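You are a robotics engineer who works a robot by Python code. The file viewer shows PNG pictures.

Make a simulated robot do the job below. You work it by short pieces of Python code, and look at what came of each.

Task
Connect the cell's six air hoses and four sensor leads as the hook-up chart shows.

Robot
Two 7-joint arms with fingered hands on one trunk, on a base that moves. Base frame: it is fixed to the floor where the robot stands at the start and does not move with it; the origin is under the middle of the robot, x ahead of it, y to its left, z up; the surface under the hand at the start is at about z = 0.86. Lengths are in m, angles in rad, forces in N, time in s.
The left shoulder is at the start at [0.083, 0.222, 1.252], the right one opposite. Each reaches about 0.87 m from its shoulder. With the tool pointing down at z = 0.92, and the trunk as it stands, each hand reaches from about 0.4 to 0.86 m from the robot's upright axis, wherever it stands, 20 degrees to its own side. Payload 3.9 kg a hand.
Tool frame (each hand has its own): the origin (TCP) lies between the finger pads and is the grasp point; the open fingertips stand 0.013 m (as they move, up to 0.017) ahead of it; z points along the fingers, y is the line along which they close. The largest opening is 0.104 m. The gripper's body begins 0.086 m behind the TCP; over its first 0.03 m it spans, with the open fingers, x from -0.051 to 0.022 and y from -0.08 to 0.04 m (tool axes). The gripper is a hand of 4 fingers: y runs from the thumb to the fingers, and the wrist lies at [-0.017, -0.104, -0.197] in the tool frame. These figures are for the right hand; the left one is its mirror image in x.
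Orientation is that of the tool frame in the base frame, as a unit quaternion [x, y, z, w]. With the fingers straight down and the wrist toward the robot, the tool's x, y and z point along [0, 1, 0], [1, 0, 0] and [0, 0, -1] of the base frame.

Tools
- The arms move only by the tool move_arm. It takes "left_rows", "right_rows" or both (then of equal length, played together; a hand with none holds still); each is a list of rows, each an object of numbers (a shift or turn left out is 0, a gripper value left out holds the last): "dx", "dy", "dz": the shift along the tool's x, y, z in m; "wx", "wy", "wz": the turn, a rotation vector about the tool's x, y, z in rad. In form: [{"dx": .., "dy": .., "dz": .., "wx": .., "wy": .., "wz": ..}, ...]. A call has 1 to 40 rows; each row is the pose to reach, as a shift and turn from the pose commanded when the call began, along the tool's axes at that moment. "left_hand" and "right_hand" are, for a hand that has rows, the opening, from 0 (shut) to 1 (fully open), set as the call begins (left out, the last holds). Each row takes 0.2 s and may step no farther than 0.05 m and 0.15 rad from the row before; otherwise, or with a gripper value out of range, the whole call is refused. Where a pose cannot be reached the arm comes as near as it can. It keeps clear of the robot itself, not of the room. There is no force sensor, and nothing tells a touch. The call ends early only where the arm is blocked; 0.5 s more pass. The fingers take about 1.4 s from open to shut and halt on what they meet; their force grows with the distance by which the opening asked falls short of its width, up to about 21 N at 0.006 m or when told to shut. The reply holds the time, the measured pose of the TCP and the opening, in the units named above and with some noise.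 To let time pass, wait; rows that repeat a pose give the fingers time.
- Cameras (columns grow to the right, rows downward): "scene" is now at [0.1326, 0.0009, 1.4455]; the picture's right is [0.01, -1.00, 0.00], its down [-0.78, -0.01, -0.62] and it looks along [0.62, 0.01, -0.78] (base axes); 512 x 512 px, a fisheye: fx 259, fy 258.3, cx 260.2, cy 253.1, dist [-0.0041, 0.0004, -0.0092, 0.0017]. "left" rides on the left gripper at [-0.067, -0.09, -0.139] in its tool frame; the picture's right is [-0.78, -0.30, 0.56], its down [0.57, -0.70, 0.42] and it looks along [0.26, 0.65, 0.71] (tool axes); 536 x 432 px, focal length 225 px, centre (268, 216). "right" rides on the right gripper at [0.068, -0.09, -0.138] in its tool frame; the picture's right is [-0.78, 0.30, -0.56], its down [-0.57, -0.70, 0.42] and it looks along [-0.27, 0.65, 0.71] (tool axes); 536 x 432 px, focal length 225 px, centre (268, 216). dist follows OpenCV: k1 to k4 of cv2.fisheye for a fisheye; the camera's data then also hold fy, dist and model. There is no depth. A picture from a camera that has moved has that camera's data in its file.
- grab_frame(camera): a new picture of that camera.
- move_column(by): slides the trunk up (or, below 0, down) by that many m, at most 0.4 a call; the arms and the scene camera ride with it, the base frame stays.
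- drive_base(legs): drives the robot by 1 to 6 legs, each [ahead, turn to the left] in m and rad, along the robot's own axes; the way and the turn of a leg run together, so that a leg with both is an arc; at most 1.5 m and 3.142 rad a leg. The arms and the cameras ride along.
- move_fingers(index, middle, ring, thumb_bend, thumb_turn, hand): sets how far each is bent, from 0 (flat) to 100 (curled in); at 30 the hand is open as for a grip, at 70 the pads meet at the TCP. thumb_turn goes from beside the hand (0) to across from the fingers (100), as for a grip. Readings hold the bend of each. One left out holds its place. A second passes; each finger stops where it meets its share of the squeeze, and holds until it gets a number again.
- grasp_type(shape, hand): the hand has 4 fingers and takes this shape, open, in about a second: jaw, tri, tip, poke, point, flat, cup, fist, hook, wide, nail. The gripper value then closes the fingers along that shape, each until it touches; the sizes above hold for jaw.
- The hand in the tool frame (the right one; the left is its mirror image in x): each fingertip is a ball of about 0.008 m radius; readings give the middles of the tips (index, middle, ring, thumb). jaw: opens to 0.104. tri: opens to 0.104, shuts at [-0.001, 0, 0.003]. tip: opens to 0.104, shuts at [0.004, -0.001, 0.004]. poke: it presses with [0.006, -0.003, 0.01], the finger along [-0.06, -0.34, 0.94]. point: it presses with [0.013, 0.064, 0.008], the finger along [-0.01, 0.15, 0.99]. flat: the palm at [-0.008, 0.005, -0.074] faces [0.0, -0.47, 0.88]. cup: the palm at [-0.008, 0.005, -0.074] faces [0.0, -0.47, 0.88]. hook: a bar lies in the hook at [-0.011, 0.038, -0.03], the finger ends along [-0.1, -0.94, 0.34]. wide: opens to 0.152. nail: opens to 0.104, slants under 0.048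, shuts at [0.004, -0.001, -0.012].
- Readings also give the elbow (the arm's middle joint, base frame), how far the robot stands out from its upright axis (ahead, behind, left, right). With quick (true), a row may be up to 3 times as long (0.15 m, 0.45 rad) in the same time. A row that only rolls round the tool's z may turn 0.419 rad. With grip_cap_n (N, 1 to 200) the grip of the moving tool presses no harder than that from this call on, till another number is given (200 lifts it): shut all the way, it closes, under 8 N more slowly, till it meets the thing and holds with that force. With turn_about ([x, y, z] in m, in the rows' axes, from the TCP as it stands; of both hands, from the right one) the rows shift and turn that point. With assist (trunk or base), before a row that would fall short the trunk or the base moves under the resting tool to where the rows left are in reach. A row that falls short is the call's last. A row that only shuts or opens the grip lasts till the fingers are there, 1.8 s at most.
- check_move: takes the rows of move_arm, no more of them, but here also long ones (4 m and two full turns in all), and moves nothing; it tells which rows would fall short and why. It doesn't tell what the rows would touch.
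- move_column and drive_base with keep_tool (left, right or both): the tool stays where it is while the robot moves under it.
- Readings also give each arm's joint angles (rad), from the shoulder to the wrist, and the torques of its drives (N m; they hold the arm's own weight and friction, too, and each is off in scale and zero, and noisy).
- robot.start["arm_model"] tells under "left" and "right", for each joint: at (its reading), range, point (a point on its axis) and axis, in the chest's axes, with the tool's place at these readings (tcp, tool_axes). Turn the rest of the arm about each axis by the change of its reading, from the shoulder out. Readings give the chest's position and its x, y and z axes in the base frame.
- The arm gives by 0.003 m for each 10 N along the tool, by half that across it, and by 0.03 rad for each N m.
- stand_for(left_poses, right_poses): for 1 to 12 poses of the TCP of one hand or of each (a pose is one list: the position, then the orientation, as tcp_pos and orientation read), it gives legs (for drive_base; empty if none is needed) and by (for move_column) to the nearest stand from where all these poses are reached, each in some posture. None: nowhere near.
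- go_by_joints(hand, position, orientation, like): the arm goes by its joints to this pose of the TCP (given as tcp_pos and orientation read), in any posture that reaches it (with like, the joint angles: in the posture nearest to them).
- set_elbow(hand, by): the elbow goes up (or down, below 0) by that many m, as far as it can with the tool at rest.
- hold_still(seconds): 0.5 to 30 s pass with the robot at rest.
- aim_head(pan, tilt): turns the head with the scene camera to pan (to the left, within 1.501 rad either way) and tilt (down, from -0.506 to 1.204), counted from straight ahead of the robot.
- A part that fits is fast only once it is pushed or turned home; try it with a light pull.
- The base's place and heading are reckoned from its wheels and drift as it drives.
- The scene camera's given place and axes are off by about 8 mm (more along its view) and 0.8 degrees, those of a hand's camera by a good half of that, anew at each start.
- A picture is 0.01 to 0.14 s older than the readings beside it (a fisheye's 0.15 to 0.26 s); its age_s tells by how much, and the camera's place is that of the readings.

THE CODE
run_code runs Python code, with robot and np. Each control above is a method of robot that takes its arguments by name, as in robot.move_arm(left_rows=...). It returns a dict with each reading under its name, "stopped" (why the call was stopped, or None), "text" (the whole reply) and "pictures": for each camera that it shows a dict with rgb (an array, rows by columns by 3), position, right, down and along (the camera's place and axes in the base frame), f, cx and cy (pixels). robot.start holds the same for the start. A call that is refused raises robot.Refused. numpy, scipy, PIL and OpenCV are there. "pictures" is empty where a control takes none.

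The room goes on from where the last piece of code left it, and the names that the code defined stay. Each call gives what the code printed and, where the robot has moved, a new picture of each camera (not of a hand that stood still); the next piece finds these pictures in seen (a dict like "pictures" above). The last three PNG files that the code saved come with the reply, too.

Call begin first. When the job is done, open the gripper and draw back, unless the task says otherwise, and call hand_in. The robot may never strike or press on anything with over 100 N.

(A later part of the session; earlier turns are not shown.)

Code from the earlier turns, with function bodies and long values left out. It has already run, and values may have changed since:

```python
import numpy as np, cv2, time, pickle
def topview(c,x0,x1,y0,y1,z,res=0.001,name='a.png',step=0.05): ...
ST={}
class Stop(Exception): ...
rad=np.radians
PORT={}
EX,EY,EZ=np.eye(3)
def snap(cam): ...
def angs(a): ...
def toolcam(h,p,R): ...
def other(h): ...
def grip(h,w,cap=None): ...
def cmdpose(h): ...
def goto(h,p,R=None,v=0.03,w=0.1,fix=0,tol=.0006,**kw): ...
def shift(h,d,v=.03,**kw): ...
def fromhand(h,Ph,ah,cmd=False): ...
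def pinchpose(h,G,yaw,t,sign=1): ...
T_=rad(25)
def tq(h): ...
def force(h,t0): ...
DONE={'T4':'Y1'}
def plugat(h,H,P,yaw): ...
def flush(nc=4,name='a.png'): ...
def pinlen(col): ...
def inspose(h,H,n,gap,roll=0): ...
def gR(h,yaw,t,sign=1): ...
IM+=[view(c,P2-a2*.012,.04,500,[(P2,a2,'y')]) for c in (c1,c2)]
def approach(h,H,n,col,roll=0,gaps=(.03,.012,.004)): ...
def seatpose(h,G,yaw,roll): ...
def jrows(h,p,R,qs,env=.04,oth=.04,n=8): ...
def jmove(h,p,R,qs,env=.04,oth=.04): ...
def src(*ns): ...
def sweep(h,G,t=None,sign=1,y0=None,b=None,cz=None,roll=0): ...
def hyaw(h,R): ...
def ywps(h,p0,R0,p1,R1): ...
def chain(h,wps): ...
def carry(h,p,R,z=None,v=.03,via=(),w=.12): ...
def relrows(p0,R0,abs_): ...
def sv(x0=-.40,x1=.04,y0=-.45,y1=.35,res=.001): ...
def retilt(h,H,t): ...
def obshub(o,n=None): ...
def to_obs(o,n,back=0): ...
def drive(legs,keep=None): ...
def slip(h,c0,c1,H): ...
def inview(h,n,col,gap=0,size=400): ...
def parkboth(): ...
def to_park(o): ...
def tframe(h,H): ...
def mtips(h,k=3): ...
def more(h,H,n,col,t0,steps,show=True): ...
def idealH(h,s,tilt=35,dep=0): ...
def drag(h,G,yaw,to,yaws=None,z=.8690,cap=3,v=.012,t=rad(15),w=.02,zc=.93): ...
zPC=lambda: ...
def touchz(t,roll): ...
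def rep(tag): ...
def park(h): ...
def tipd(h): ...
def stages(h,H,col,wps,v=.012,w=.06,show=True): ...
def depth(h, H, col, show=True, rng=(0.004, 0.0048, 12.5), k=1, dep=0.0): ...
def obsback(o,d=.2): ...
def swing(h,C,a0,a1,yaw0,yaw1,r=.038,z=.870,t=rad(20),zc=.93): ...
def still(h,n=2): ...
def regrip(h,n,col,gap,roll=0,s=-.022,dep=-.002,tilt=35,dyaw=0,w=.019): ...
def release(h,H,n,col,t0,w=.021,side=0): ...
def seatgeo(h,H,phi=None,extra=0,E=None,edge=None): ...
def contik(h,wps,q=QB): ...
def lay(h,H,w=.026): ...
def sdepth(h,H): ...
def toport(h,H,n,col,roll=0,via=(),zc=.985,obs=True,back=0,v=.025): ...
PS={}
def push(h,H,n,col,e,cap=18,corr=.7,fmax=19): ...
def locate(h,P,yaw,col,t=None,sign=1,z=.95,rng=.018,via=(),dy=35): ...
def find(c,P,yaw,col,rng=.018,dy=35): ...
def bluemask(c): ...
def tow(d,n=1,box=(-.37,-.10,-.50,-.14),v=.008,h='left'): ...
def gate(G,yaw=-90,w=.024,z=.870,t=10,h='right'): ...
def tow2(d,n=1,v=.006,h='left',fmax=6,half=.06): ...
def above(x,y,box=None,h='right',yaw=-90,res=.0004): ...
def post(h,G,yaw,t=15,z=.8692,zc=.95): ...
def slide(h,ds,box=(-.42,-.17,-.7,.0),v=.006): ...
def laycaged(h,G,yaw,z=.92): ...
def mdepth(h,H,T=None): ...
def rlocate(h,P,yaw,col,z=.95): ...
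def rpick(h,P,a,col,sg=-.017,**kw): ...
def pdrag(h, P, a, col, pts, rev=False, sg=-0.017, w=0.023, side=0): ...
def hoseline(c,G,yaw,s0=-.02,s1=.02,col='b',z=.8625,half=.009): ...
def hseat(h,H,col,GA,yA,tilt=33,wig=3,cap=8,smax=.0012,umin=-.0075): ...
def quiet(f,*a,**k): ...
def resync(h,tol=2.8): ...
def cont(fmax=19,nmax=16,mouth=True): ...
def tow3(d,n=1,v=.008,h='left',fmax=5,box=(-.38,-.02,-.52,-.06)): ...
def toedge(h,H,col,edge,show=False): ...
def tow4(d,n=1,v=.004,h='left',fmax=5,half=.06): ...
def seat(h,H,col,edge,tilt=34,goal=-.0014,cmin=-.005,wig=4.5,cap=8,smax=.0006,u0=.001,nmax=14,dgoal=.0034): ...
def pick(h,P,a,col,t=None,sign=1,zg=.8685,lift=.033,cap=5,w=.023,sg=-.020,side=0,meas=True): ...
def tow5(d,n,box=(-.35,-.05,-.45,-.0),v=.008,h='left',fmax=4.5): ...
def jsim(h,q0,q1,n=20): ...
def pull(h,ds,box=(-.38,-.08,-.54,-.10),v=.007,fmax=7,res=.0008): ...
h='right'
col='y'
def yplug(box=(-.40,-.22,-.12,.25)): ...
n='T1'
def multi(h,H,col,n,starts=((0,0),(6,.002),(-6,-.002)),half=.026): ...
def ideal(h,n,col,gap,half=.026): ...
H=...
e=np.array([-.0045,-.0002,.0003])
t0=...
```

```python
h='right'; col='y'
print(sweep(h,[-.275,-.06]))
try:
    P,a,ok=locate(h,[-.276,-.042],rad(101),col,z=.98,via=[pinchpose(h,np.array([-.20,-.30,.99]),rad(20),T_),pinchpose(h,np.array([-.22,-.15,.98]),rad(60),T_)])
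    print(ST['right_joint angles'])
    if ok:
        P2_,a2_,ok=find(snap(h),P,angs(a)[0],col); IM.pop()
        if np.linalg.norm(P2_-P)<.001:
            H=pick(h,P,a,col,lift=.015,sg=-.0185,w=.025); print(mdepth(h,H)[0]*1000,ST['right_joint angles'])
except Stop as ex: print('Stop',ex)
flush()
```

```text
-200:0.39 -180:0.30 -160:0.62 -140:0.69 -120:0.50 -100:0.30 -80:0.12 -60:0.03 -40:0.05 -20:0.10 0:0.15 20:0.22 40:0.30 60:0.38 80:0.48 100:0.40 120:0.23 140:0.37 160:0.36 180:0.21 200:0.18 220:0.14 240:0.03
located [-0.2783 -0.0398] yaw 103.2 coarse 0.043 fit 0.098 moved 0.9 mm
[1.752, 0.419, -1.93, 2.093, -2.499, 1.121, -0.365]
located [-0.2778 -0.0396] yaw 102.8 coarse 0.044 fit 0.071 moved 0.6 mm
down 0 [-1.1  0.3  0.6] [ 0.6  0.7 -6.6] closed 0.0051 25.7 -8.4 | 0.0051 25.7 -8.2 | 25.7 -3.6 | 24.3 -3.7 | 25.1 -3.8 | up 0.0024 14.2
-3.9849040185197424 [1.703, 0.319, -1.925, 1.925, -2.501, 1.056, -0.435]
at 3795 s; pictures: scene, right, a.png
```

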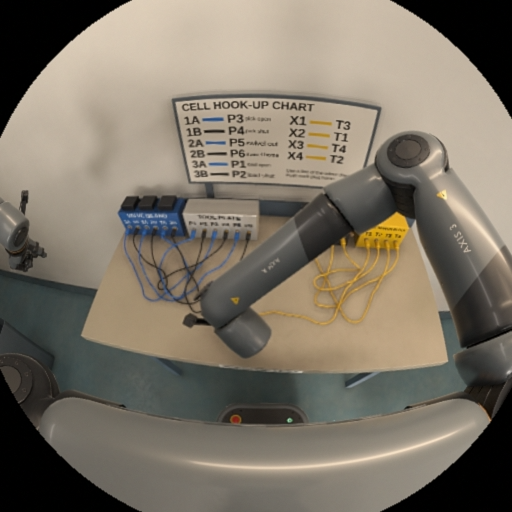

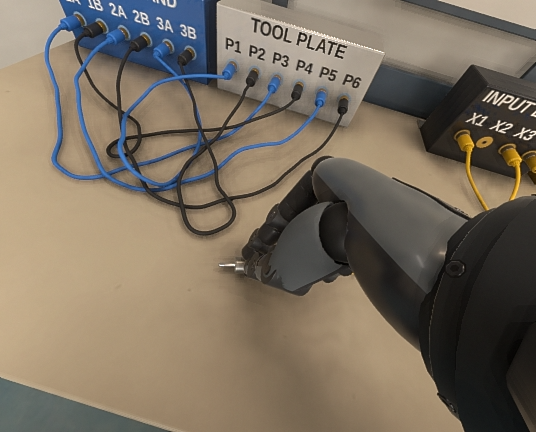

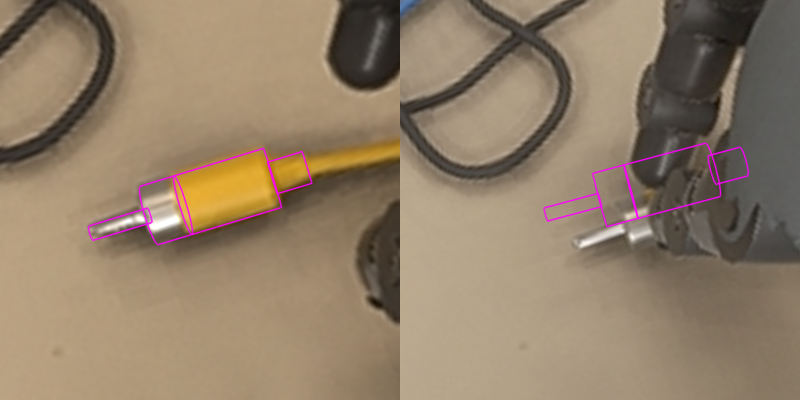

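```python
try:
    grip(h,.026)
    P,a,ok=locate(h,[-.278,-.044],rad(102),col,z=None)
    if ok:
        H=pick(h,P,a,col,lift=.015,sg=-.0185,w=.023,zg=.8697); print(mdepth(h,H)[0]*1000,ST['right_joint angles'])
except Stop as ex: print('Stop',ex)
flush()
```

```text
located [-0.2776 -0.0456] yaw 108.1 coarse 0.040 fit 0.091 moved 0.6 mm
down 0 [ 0.6  1.4 -0.1] [-0.1  0.3 -2.8] closed 0.0042 27.2 -5.1 | 0.0041 25.4 -4.3 | 25.4 -2.8 | 25.3 -1.1 | 25.3 2.7 | up 0.0046 25.3
edge ds -0.6 dy 2.3 dyaw 3.8 score 0.59
off by height 4.7
4.77750505018754 [1.723, 0.353, -1.955, 1.95, -2.543, 0.979, -0.471]
at 3807 s; pictures: scene, right, a.png
```

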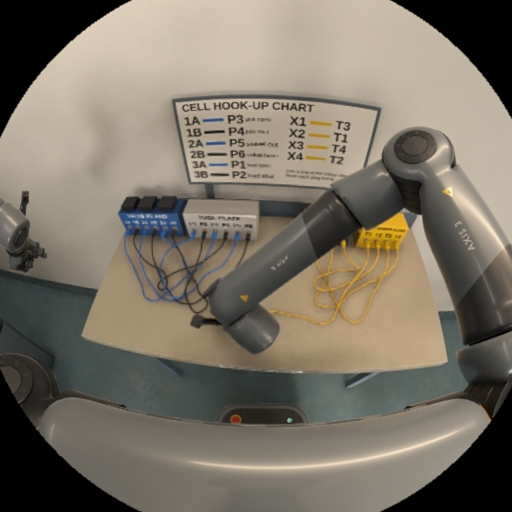

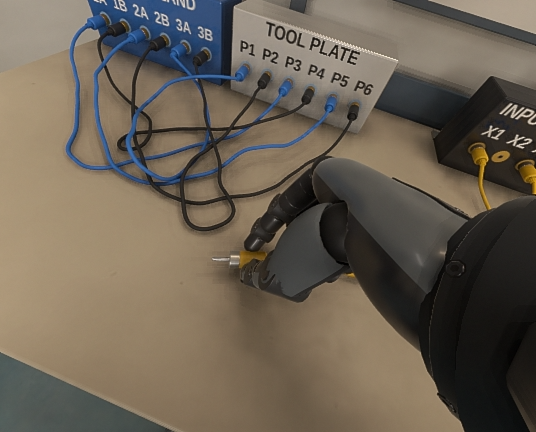

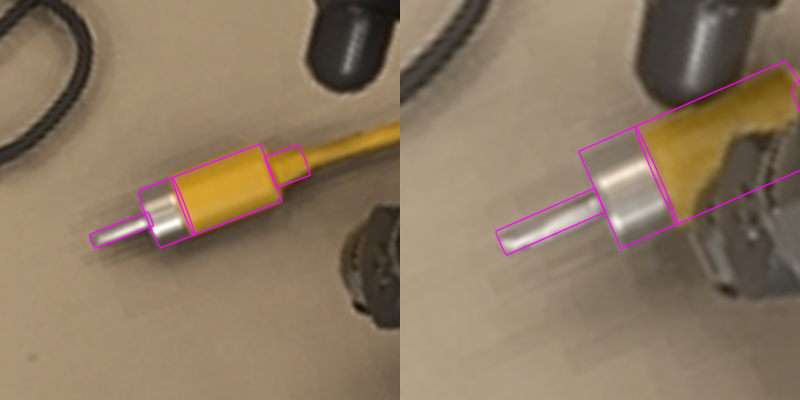

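```python
try:
    stages(h,H,col,[plugat(h,H,[-.22,-.085,.887],rad(80)),plugat(h,H,[-.15,-.13,.90],rad(50)),plugat(h,H,[-.09,-.185,.925],rad(20))],show=False)
    toedge(h,H,col,'Pr'); print(ST['right_joint angles'])
except Stop as ex: print('Stop',ex)
sv(-.42,-.0,-.6,.1,.0012)
flush()
```

```text
at [-0.224 -0.108  0.893] tips 25.3 0.0046 [0.38 0.03 0.92]
 at [-0.165 -0.148  0.906] tips 25.3 0.0046 [ 0.3  -0.27  0.67]
 at [-0.112 -0.193  0.931] tips 25.3 0.0046 [ 0.25 -0.63  0.72]
 at [-0.112 -0.198  0.955] tips 25.3 0.0046 [0.04 0.06 0.96]
 at [-0.049 -0.16   0.993] tips 25.3 0.0049 [0.24 2.02 0.8 ]
 at [ 0.011 -0.156  0.988] tips 25.3 0.0049 [0.19 2.07 0.8 ]
no ports
[1.459, 0.524, -1.447, 1.094, -1.766, 1.306, 0.063]
at 3820 s; pictures: scene, right, a.png
```

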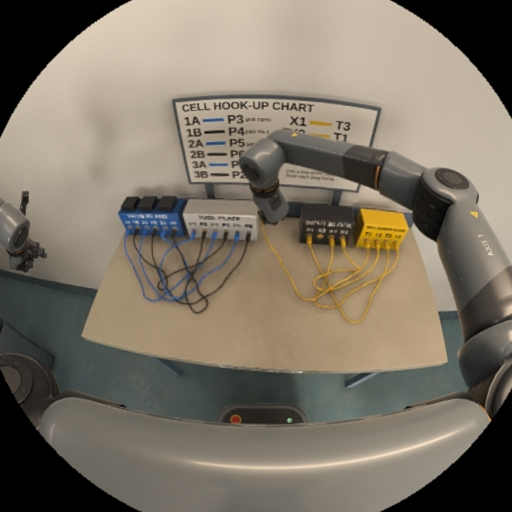

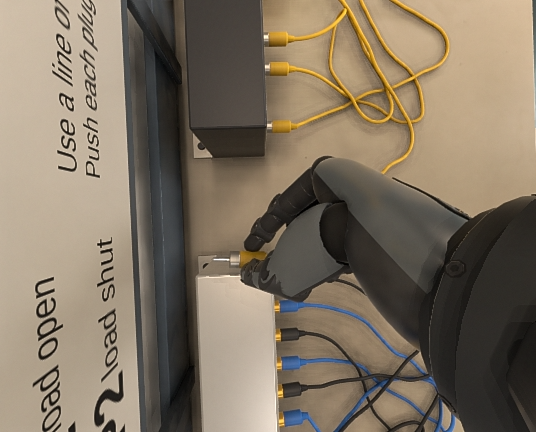

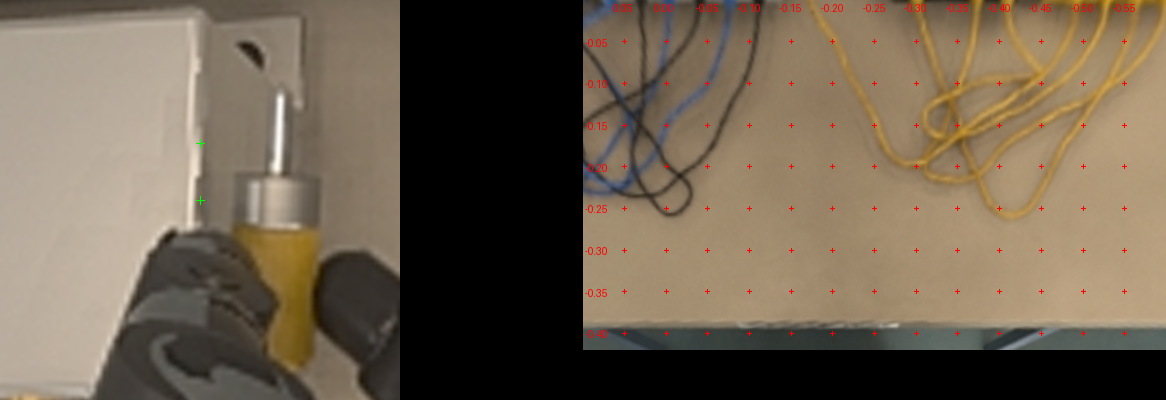

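```python
try:
    H,dep=seat(h,H,col,'Pr',u0=.001,nmax=7)
    print(ST['right_joint angles'])
except Stop as ex:
    print('Stop',ex)
flush()
```

```text
free 7.8/8.7 [-0.   1.9  1.5]
  free 8.1/7.7 [-0.   0.5  0.4]
off 4.7
  cmd 1.0 at 4.7 lat [-0.   1.2  1. ] F 5.2 slip -1.4 -1.1 net 0.5 (0.88) 26.0 depth -1.3
  cmd 0.4 at 1.2 lat [-0.   2.3  1.8] F 5.8 slip -1.3 -1.6 net 0.9 (0.88) 24.8 depth 2.1
  cmd -0.2 at 2.3 lat [-0.   1.2  1. ] F 5.2 slip -1.4 -2.7 net 2.0 (0.89) 25.9 depth -0.5
edge ds 0.3 dy 1.7 dyaw -2.2 score 0.56
seated 26.1 0.0021 depth 2.6
[1.459, 0.529, -1.449, 1.105, -1.761, 1.292, 0.075]
at 3836 s; pictures: scene, a.png
```

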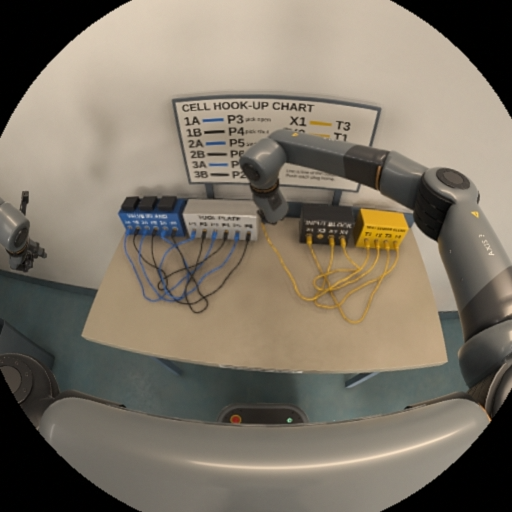

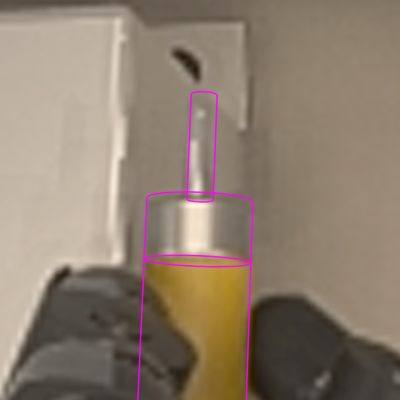

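```python
n='X2'; roll=rad(-7)
try:
    p0,R0=cmdpose(h)
    H=toport(h,H,n,col,roll=roll,zc=.96,v=.02)
    resync(h); dep=sdepth(h,H); print(ST['right_joint angles'])
except Stop as ex:
    print('Stop',ex)
flush()
```

```text
ref 2 0.91 [-0.1 -0.2  0.1  0.  -0.2 -0.1] | edge ds 0.5 dy -0.3 dyaw 1.0 score 0.76
stereo dz -0.8 dpitch 3.2  scores 0.58 0.54
   tip-port mm [-50.1  -1.7   1. ] angles [2.6 3.1] lag [ 0.6  1.8 -1.5]
ref 2 0.91 [-0.4 -0.1  0.2  0.3 -0.1 -0.2] | edge ds -0.0 dy 0.4 dyaw -1.1 score 0.74
stereo dz -0.5 dpitch -1.9  scores 0.57 0.64
   tip-port mm [-42.9  -2.9  -0.8] angles [-1.4 -2. ] lag [ 0.7  2.4 -0.7]
DEPTH 3.6 side 0.7 s -17.8 tilt 31 tips 26.1
resync [ 1.2  2.8 -0.8]
DEPTH 3.6 side 0.7 s -17.8 tilt 31 tips 26.1
[1.464, 0.52, -1.819, 1.306, -1.957, 1.724, 0.194]
at 3851 s; pictures: scene, right, left, a.png
```

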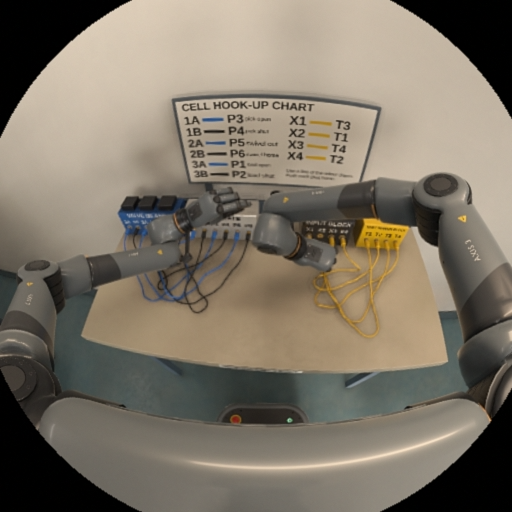

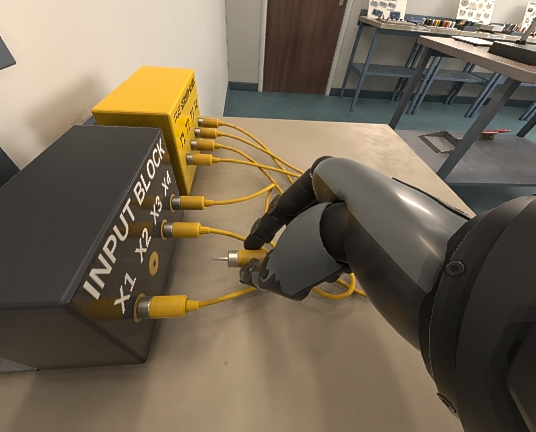

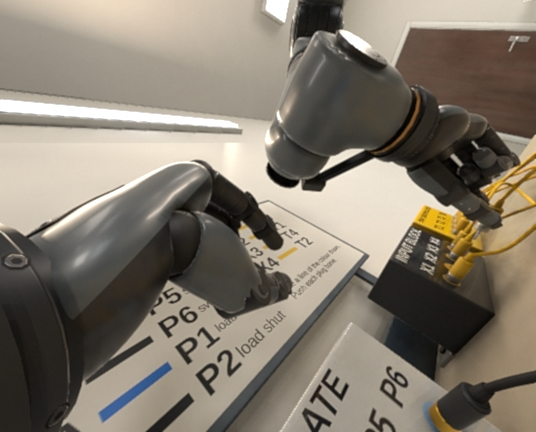

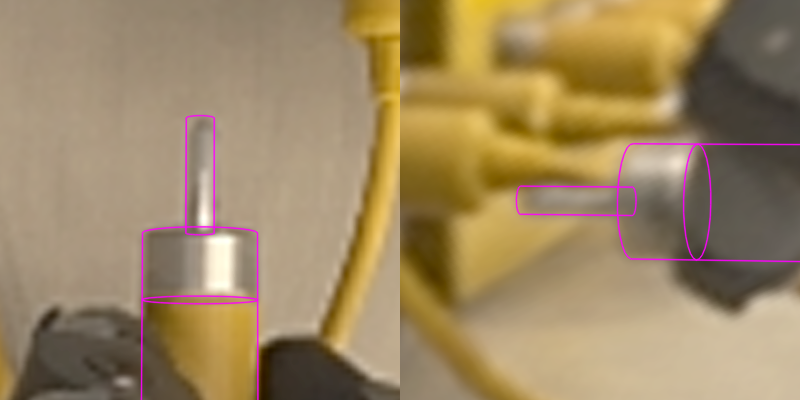

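```python
try:
    L=pinlen(col); t0=tq(h)
    p,R=inspose(h,H,n,L+.020,roll); goto(h,p,R,v=.005)
    e=ideal(h,n,col,.020,half=.03); print(force(h,t0),tipd(h))
except Stop as ex:
    print('Stop',ex)
flush()
```

```text
ref 1 0.75 [-1.3 -0.4 -0.2 -0.1  0.7 -0.6] | edge ds -0.2 dy 1.1 dyaw -5.1 score 0.66
hand-cam only: tip-port [-19.4  -2.    0.4] [-5.5 -0.1] lag [-2.4 -0.1 -0.6]
[ 0.7 -0.2 -0.8] 26.1
at 3853 s; pictures: scene, right, a.png
```

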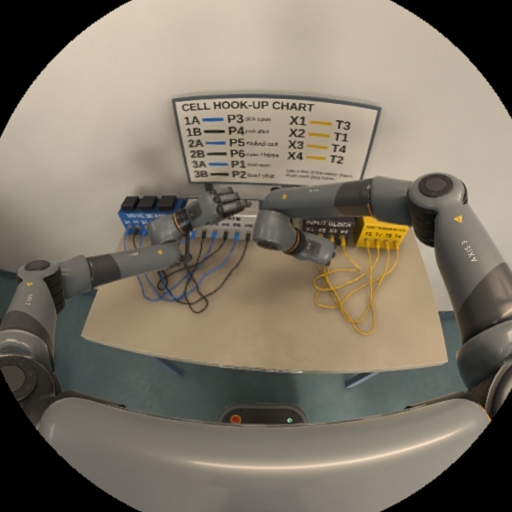

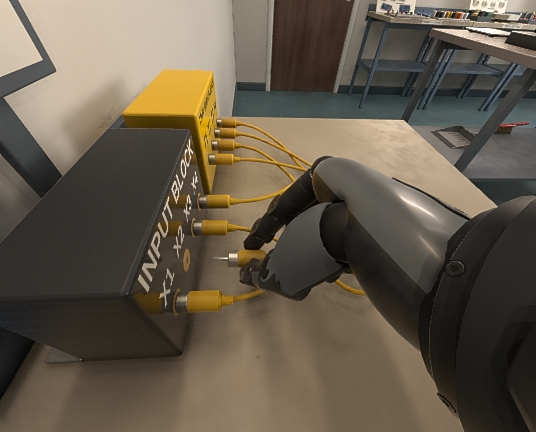

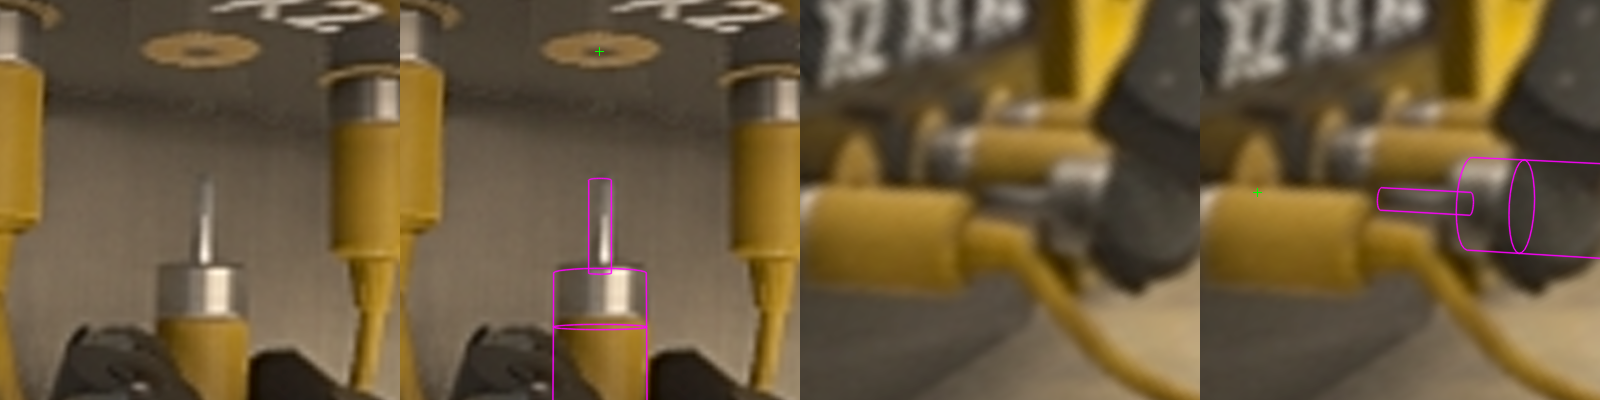

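```python
try:
    shift(h,[.0148,.0011,-.0003],v=.003)
    e=ideal(h,n,col,.0045,half=.024); print(force(h,t0),tipd(h))
except Stop as ex:
    print('Stop',ex)
flush()
```

```text
ref 1 0.64 [-1.2 -0.5  0.  -0.3  0.6 -0.6] | edge ds -0.3 dy -0.3 dyaw -1.5 score 0.67
hand-cam only: tip-port [-3.8 -0.9 -1.2] [-2.  -0.1] lag [-2.6  0.5  1.3]
[ 1.1 -0.2 -1.2] 26.1
at 3854 s; pictures: scene, right, a.png
```

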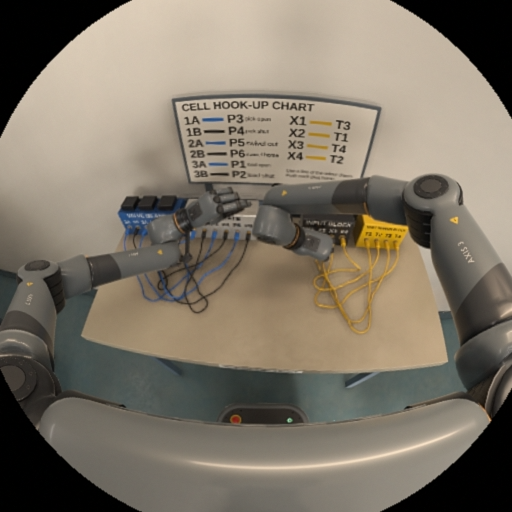

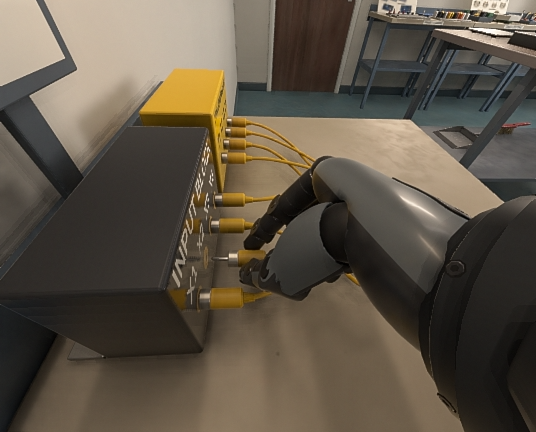

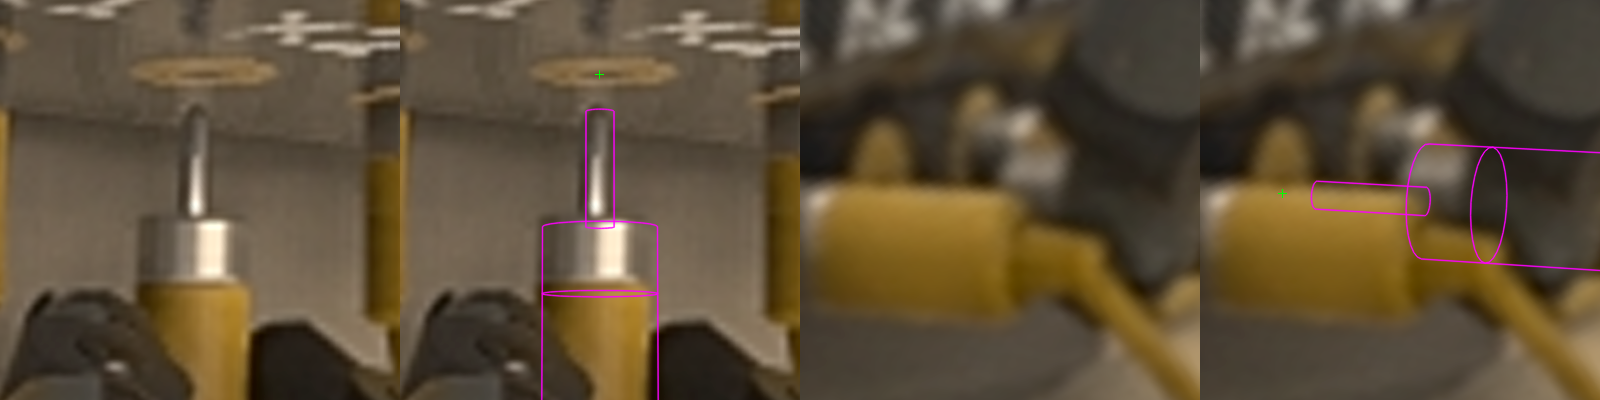

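```python
e=np.array([-.0040,.0005,-.0005]); PS['F']=0
try:
    L=pinlen(col); PS.update(h=h,H=H,n=n,col=col,e=np.array(e),P0=fromhand(h,*H)[0],c0=snap(h),cap=None,dy=0,g=L-e[0]-.002,s=(0,0,1),off=0)
    v=PS['c0']['position']-PS['P0']; nw=-np.cross(EX,v); PS['nw']=nw/np.linalg.norm(nw)
    shift(h,[.002,-.7*e[1],-.7*e[2]],v=.002); PS['t0']=tq(h)
    home,t0=cont(5,nmax=2)
except Stop as ex:
    print('Stop',ex)
flush()
```

```text
gap 13.7 side 0.2 dy 0.0 slip -0.0 (1.00) lag [-1.9 -0.1  0.5] F [ 0.3 -1.  -1.4] 26.1
 gap 12.4 side 0.4 dy 0.0 slip 0.2 (0.99) lag [-0.5 -0.1  1.5] F [ 2.1 -0.5 -1.1] 26.1
at 3856 s; pictures: scene, right, a.png
```

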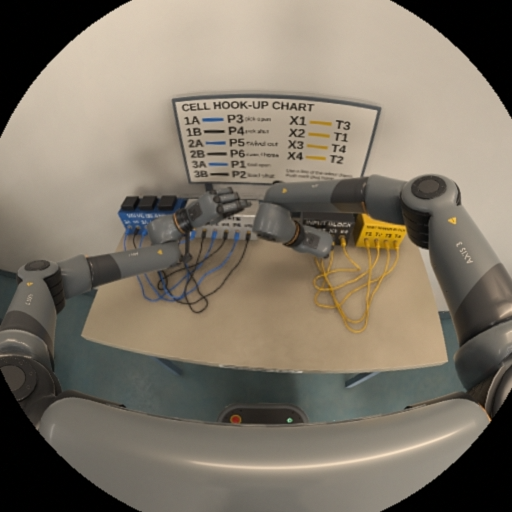

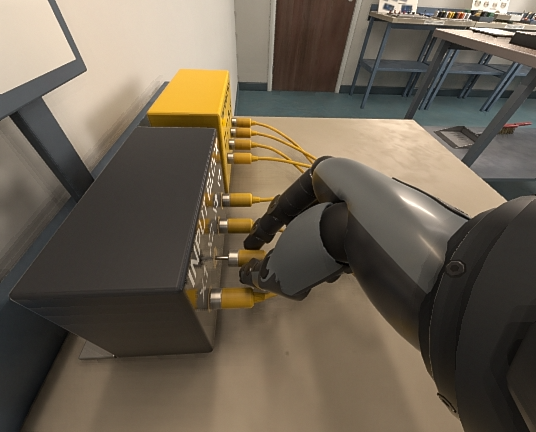

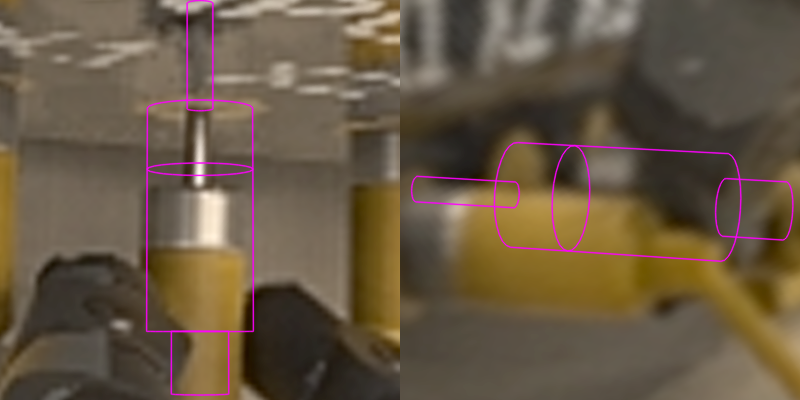

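```python
try:
    PS['cap']=16.5
    home,t0=cont(9); print(home)
except Stop as ex:
    print('Stop',ex)
flush()
```

```text
gap 10.8 side -0.2 dy -0.2 slip 1.6 (0.99) lag [-0.5  0.6  0.8] F [ 3.8  0.5 -1.1] 24.4
 gap 8.3 side 1.2 dy 0.4 slip 1.6 (0.99) lag [ 0.1 -1.   0.3] F [ 3.4  0.9 -0.9] 24.4
 gap 6.8 side -1.0 dy 0.0 slip 2.0 (0.98) lag [1.2 1.5 0.3] F [ 7.6  0.6 -1.7] 24.4
 gap 5.9 side -0.5 dy 1.2 slip 2.2 (0.98) lag [ 2.3  0.9 -0.2] F [10.5  1.6 -2. ] 23.2
no refs 0.53
False
at 3860 s; pictures: scene, right, a.png
```

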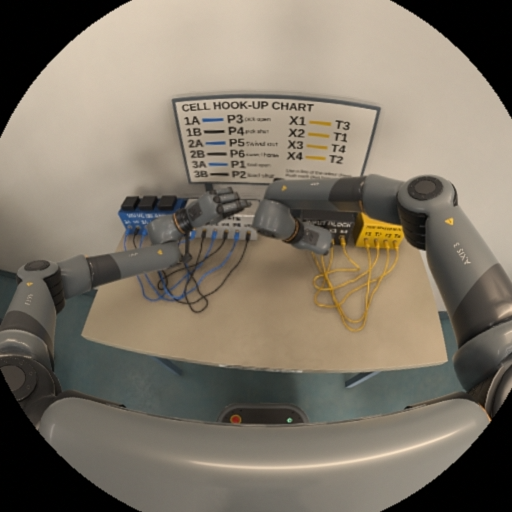

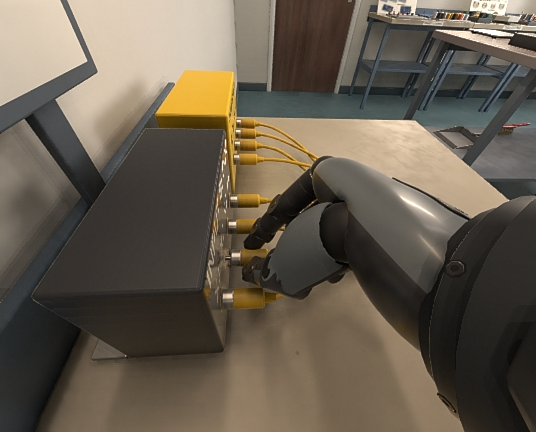

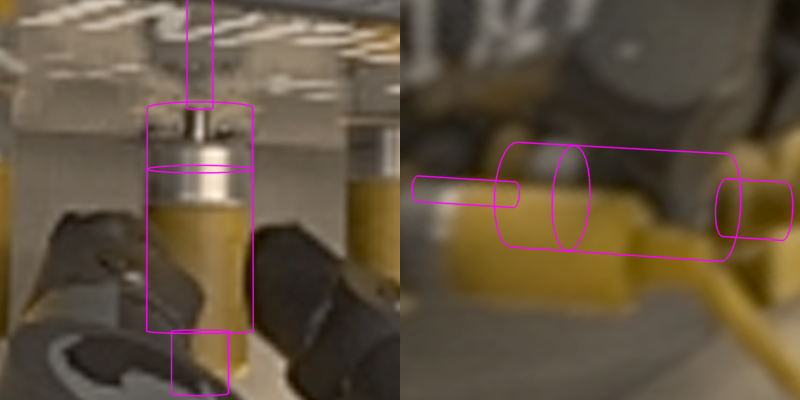

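```python
try:
    home,t0=cont(18); print(home)
except Stop as ex:
    print('Stop',ex)
flush()
```

```text
gap 5.6 side 0.7 dy 2.1 slip 2.4 (0.98) lag [ 4.1  0.1 -0.1] F [13.1  2.7 -1.2] 23.9
 gap 5.4 side 0.7 dy 2.1 slip 2.5 (0.98) lag [ 6.2  0.1 -0.1] F [15.6  2.4 -1.4] 23.9
 gap 2.1 side 0.3 dy 2.1 slip 2.5 (0.96) lag [5.2 0.3 0.1] F [14.7  3.3 -0.6] 23.1
 gap 1.8 side 0.3 dy 2.1 slip 2.7 (0.96) lag [ 7.   0.4 -0. ] F [18.2  2.5 -1.5] 23.3
no refs 0.45
True
at 3862 s; pictures: scene, right, a.png
```

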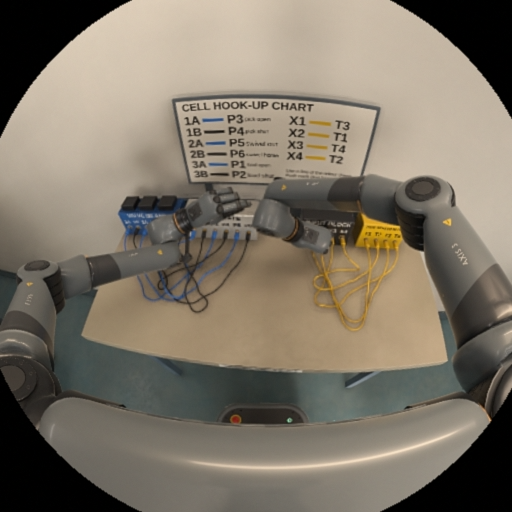

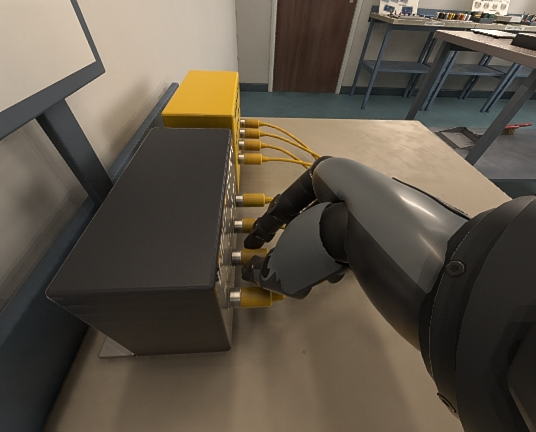

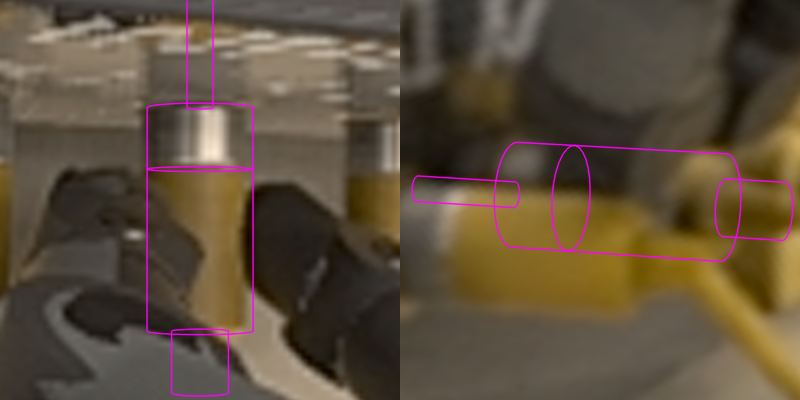

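```python
try:
    release(h,H,n,col,t0,w=.018); DONE[n]='Y4'
    shift(h,[0,0,.04]); carry(h,*park(h),z=1.0); to_park(other(h))
except Stop as ex:
    print('Stop',ex)
print(len(DONE),DONE)
flush()
```

```text
pull F [-4.9  0.4  0. ] from [ 4.7  1.6 -0.1] moved -1.5
20 {'T4': 'Y1', 'X3': 'Y1', 'T3': 'Y2', 'X1': 'Y2', '1A': 'B1', 'T2': 'Y3', 'X4': 'Y3', 'P3': 'B1', '1B': 'K1a', 'P4': 'K1b', '2A': 'B2a', 'P5': 'B2b', '2B': 'K3', 'P6': 'K3', 'P2': 'K2', '3A': 'B3', '3B': 'K2', 'P1': 'B3', 'T1': 'Y4', 'X2': 'Y4'}
at 3885 s; pictures: scene, right, left, a.png
```

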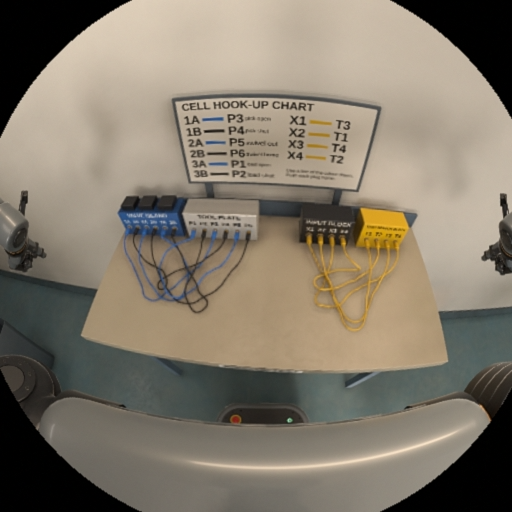

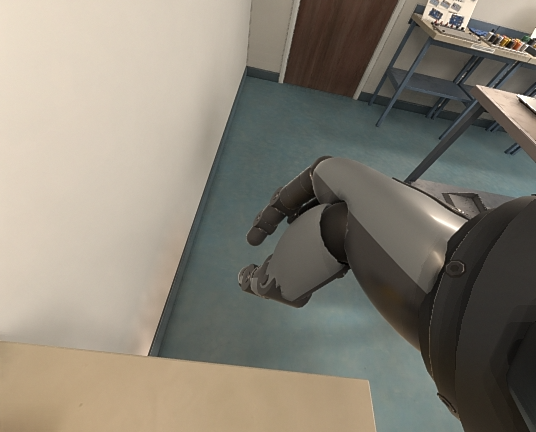

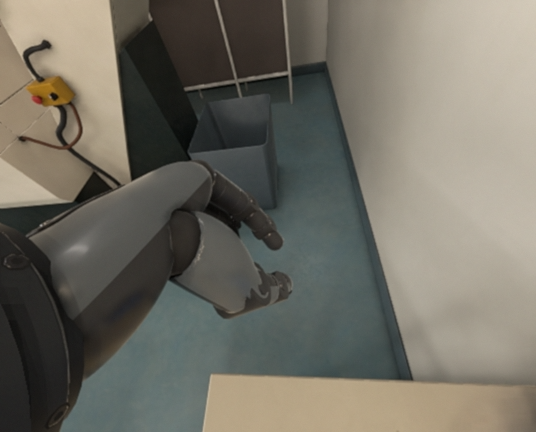

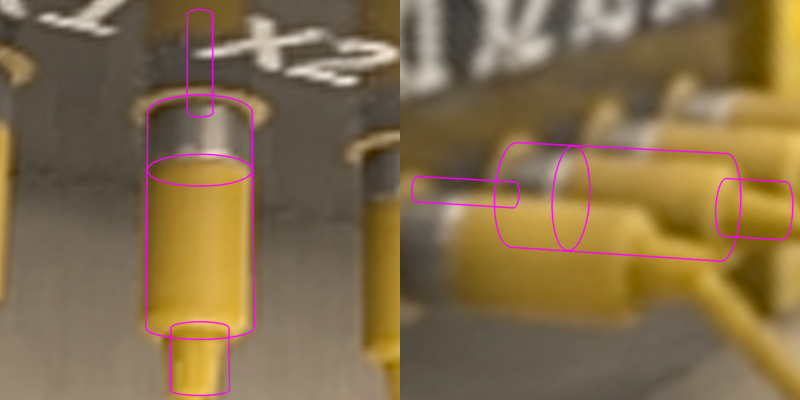

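```python
def inspect_(h,names,x=-.035,z=1.0):
    s=1 if h=='right' else -1; yc=np.mean([PORT[k][1] for k in names])
    R=gR(h,rad(20*s),T_); cam=toolcam(h,np.zeros(3),R)['position']
    p=np.array([x,yc+s*.06,0])-cam*[1,1,0]; p[2]=z
    carry(h,p,R,z=1.04); still(h); c=snap(h); print(c['position'])
    w=(max(PORT[k][1] for k in names)-min(PORT[k][1] for k in names))/2+.022
    im=topview(c,-.06,.022,yc-w,yc+w,.9002,.00016,None); IM.append(np.array(im)); return c
try:
    c1=inspect_('right',['T1','T2','T3','T4'])
    c2=inspect_('right',['X1','X2','X3','X4'])
except Stop as ex: print('Stop',ex)
flush()
```

```text
[-0.0349 -0.4647  1.1614]
[-0.0343 -0.2839  1.1646]
at 3892 s; pictures: scene, right, a.png
```

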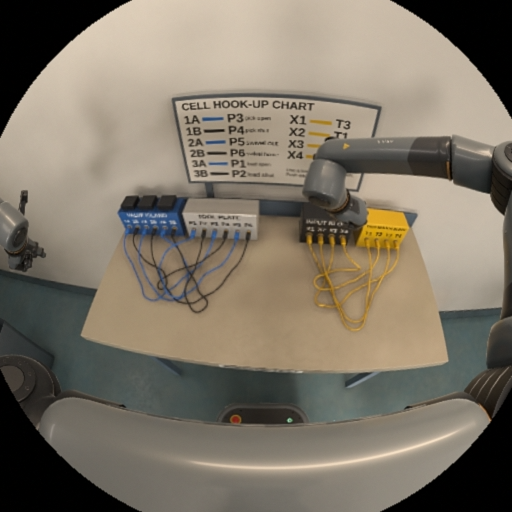

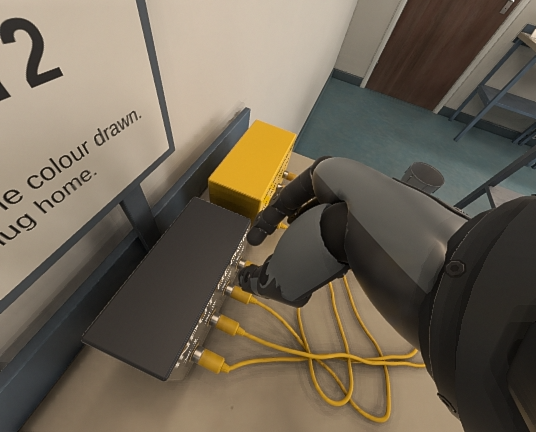

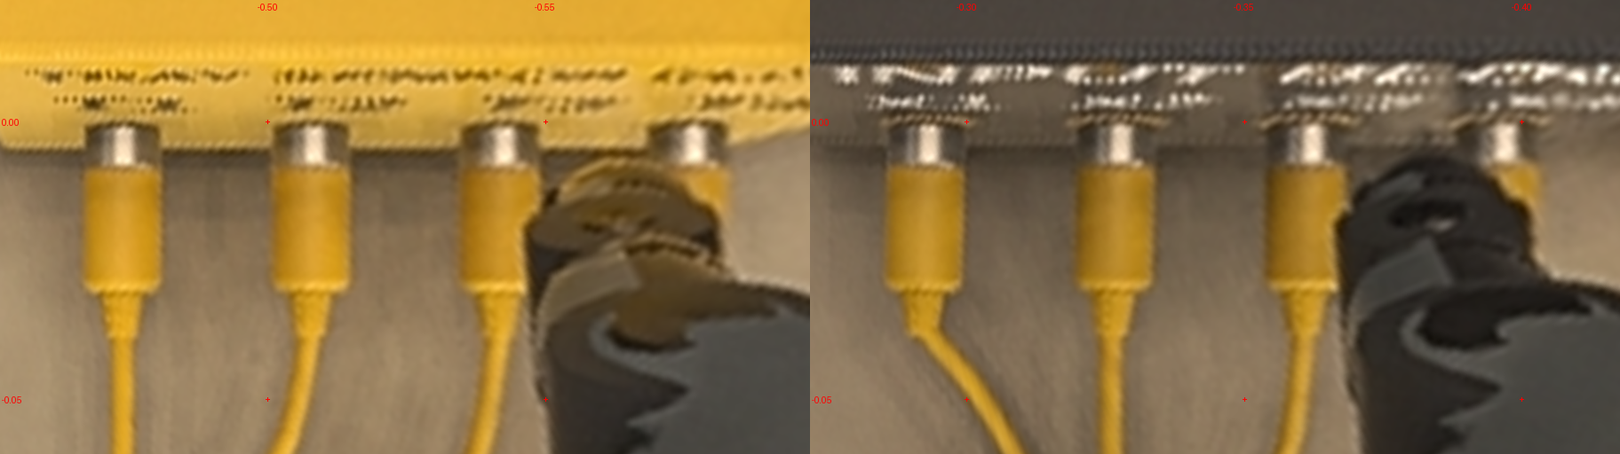

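```python
try:
    carry('right',*pinchpose('right',np.array([-.17,-.58,1.0]),rad(0),T_),z=1.04); still('right')
    cy_=snap('right')
    carry('right',*park('right'),z=1.04)
    def inspect2(h,names,x=-.04,z=1.02,off=-.02):
        s=1 if h=='right' else -1; yc=np.mean([PORT[k][1] for k in names])
        R=gR(h,rad(20*s),T_); cam=toolcam(h,np.zeros(3),R)['position']
        p=np.array([x,yc+s*off,0])-cam*[1,1,0]; p[2]=z
        carry(h,p,R,z=1.05); still(h); c=snap(h); print(c['position'])
        w=(max(PORT[k][1] for k in names)-min(PORT[k][1] for k in names))/2+.022
        IM.append(np.array(topview(c,-.06,.022,yc-w,yc+w,.9002,.00022,None))); return c
    c3=inspect2('left',['1A','1B','2A','2B','3A','3B'])
    c4=inspect2('left',['P1','P2','P3','P4','P5','P6'])
except Stop as ex: print('Stop',ex)
flush()
```

```text
[-0.0401  0.224   1.1799]
[-0.0387 -0.0094  1.1815]
at 3904 s; pictures: scene, right, left, a.png
```

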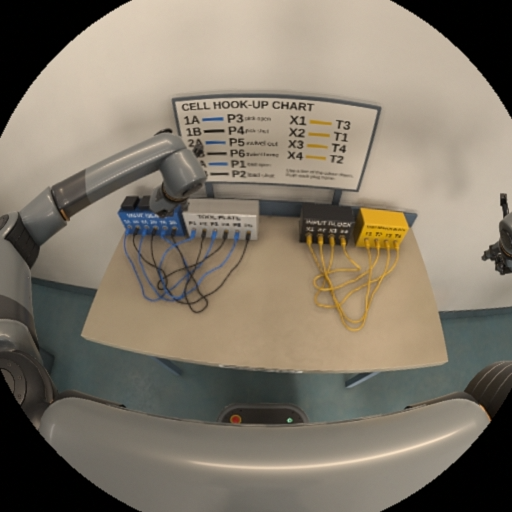

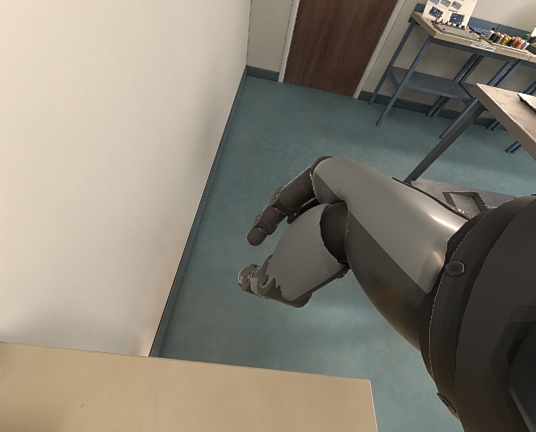

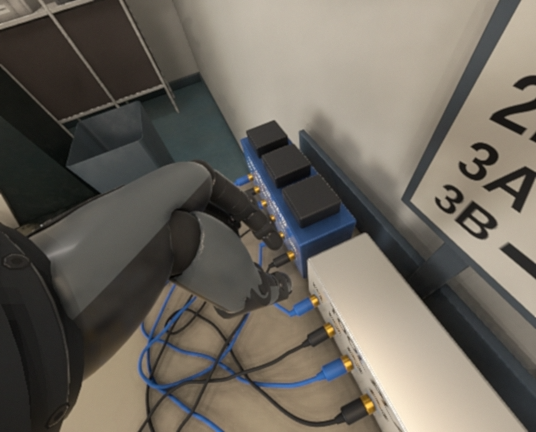

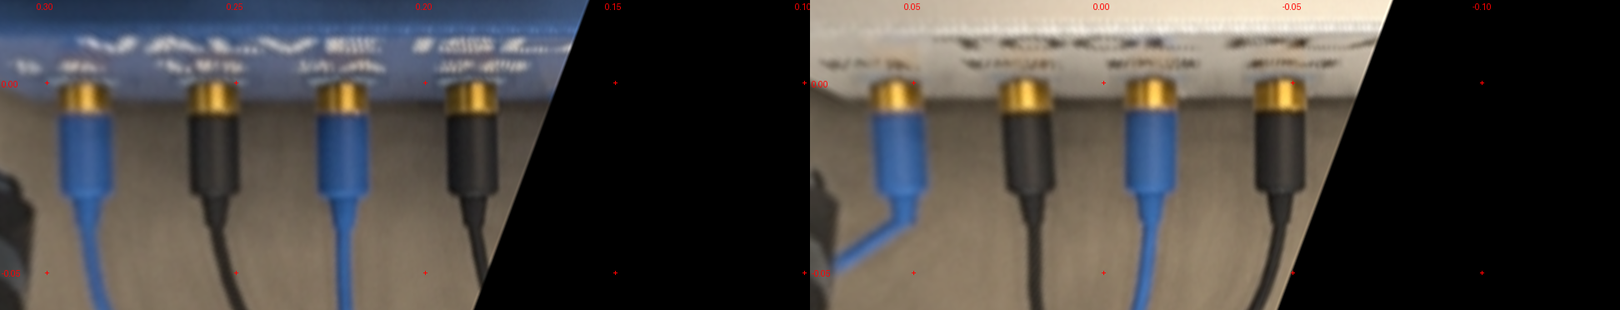

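```python
try:
    c5=inspect2('left',['P3','P4','P5','P6'],off=.045)
    c6=inspect2('left',['2A','2B','3A','3B'],off=.045)
    carry('left',*pinchpose('left',np.array([-.13,.27,1.03]),rad(-55),T_),z=1.05); still('left')
    ca=snap('left')
except Stop as ex: print('Stop',ex)
flush()
```

```text
[-0.0399 -0.1085  1.1811]
[-0.0421  0.1253  1.1795]
at 3912 s; pictures: scene, left, a.png
```

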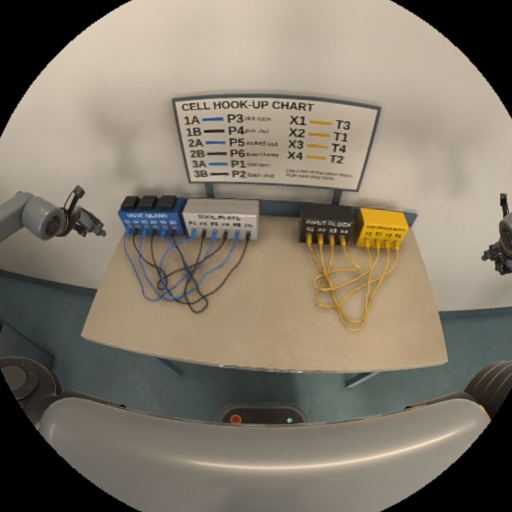

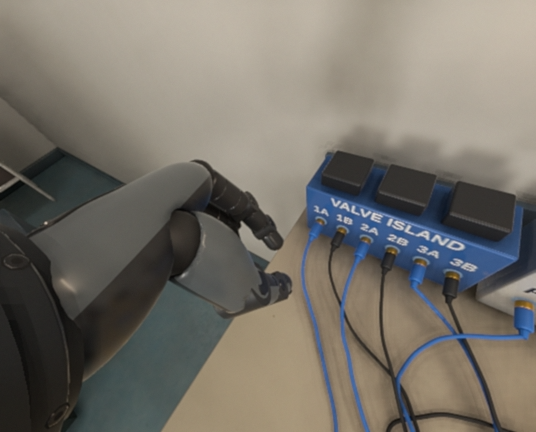

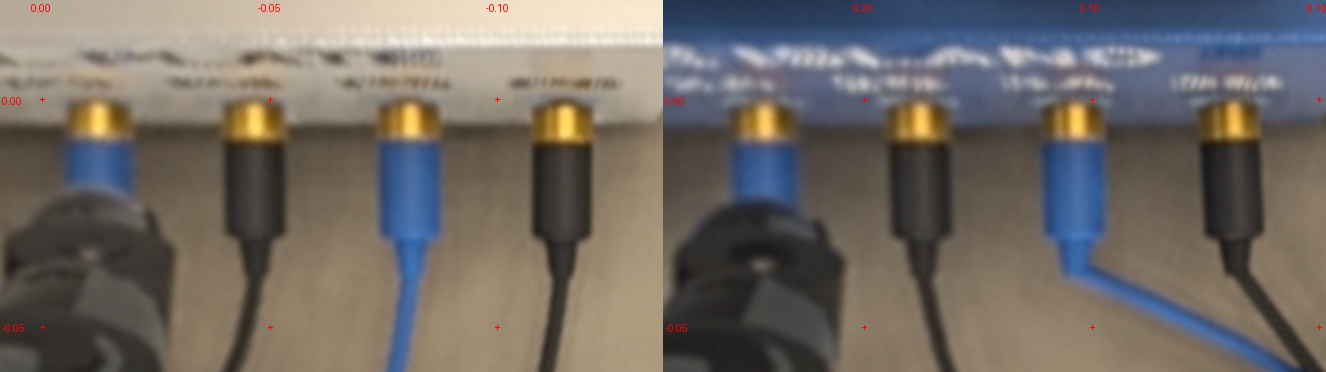

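```python
from PIL import Image
IM.append(np.array(topview(ca,-.30,.03,-.16,.33,.872,.0006,None)))
IM.append(np.array(topview(cy_,-.32,.03,-.62,-.26,.872,.0006,None)))
flush()
```

```text
at 3912 s; pictures: a.png
```

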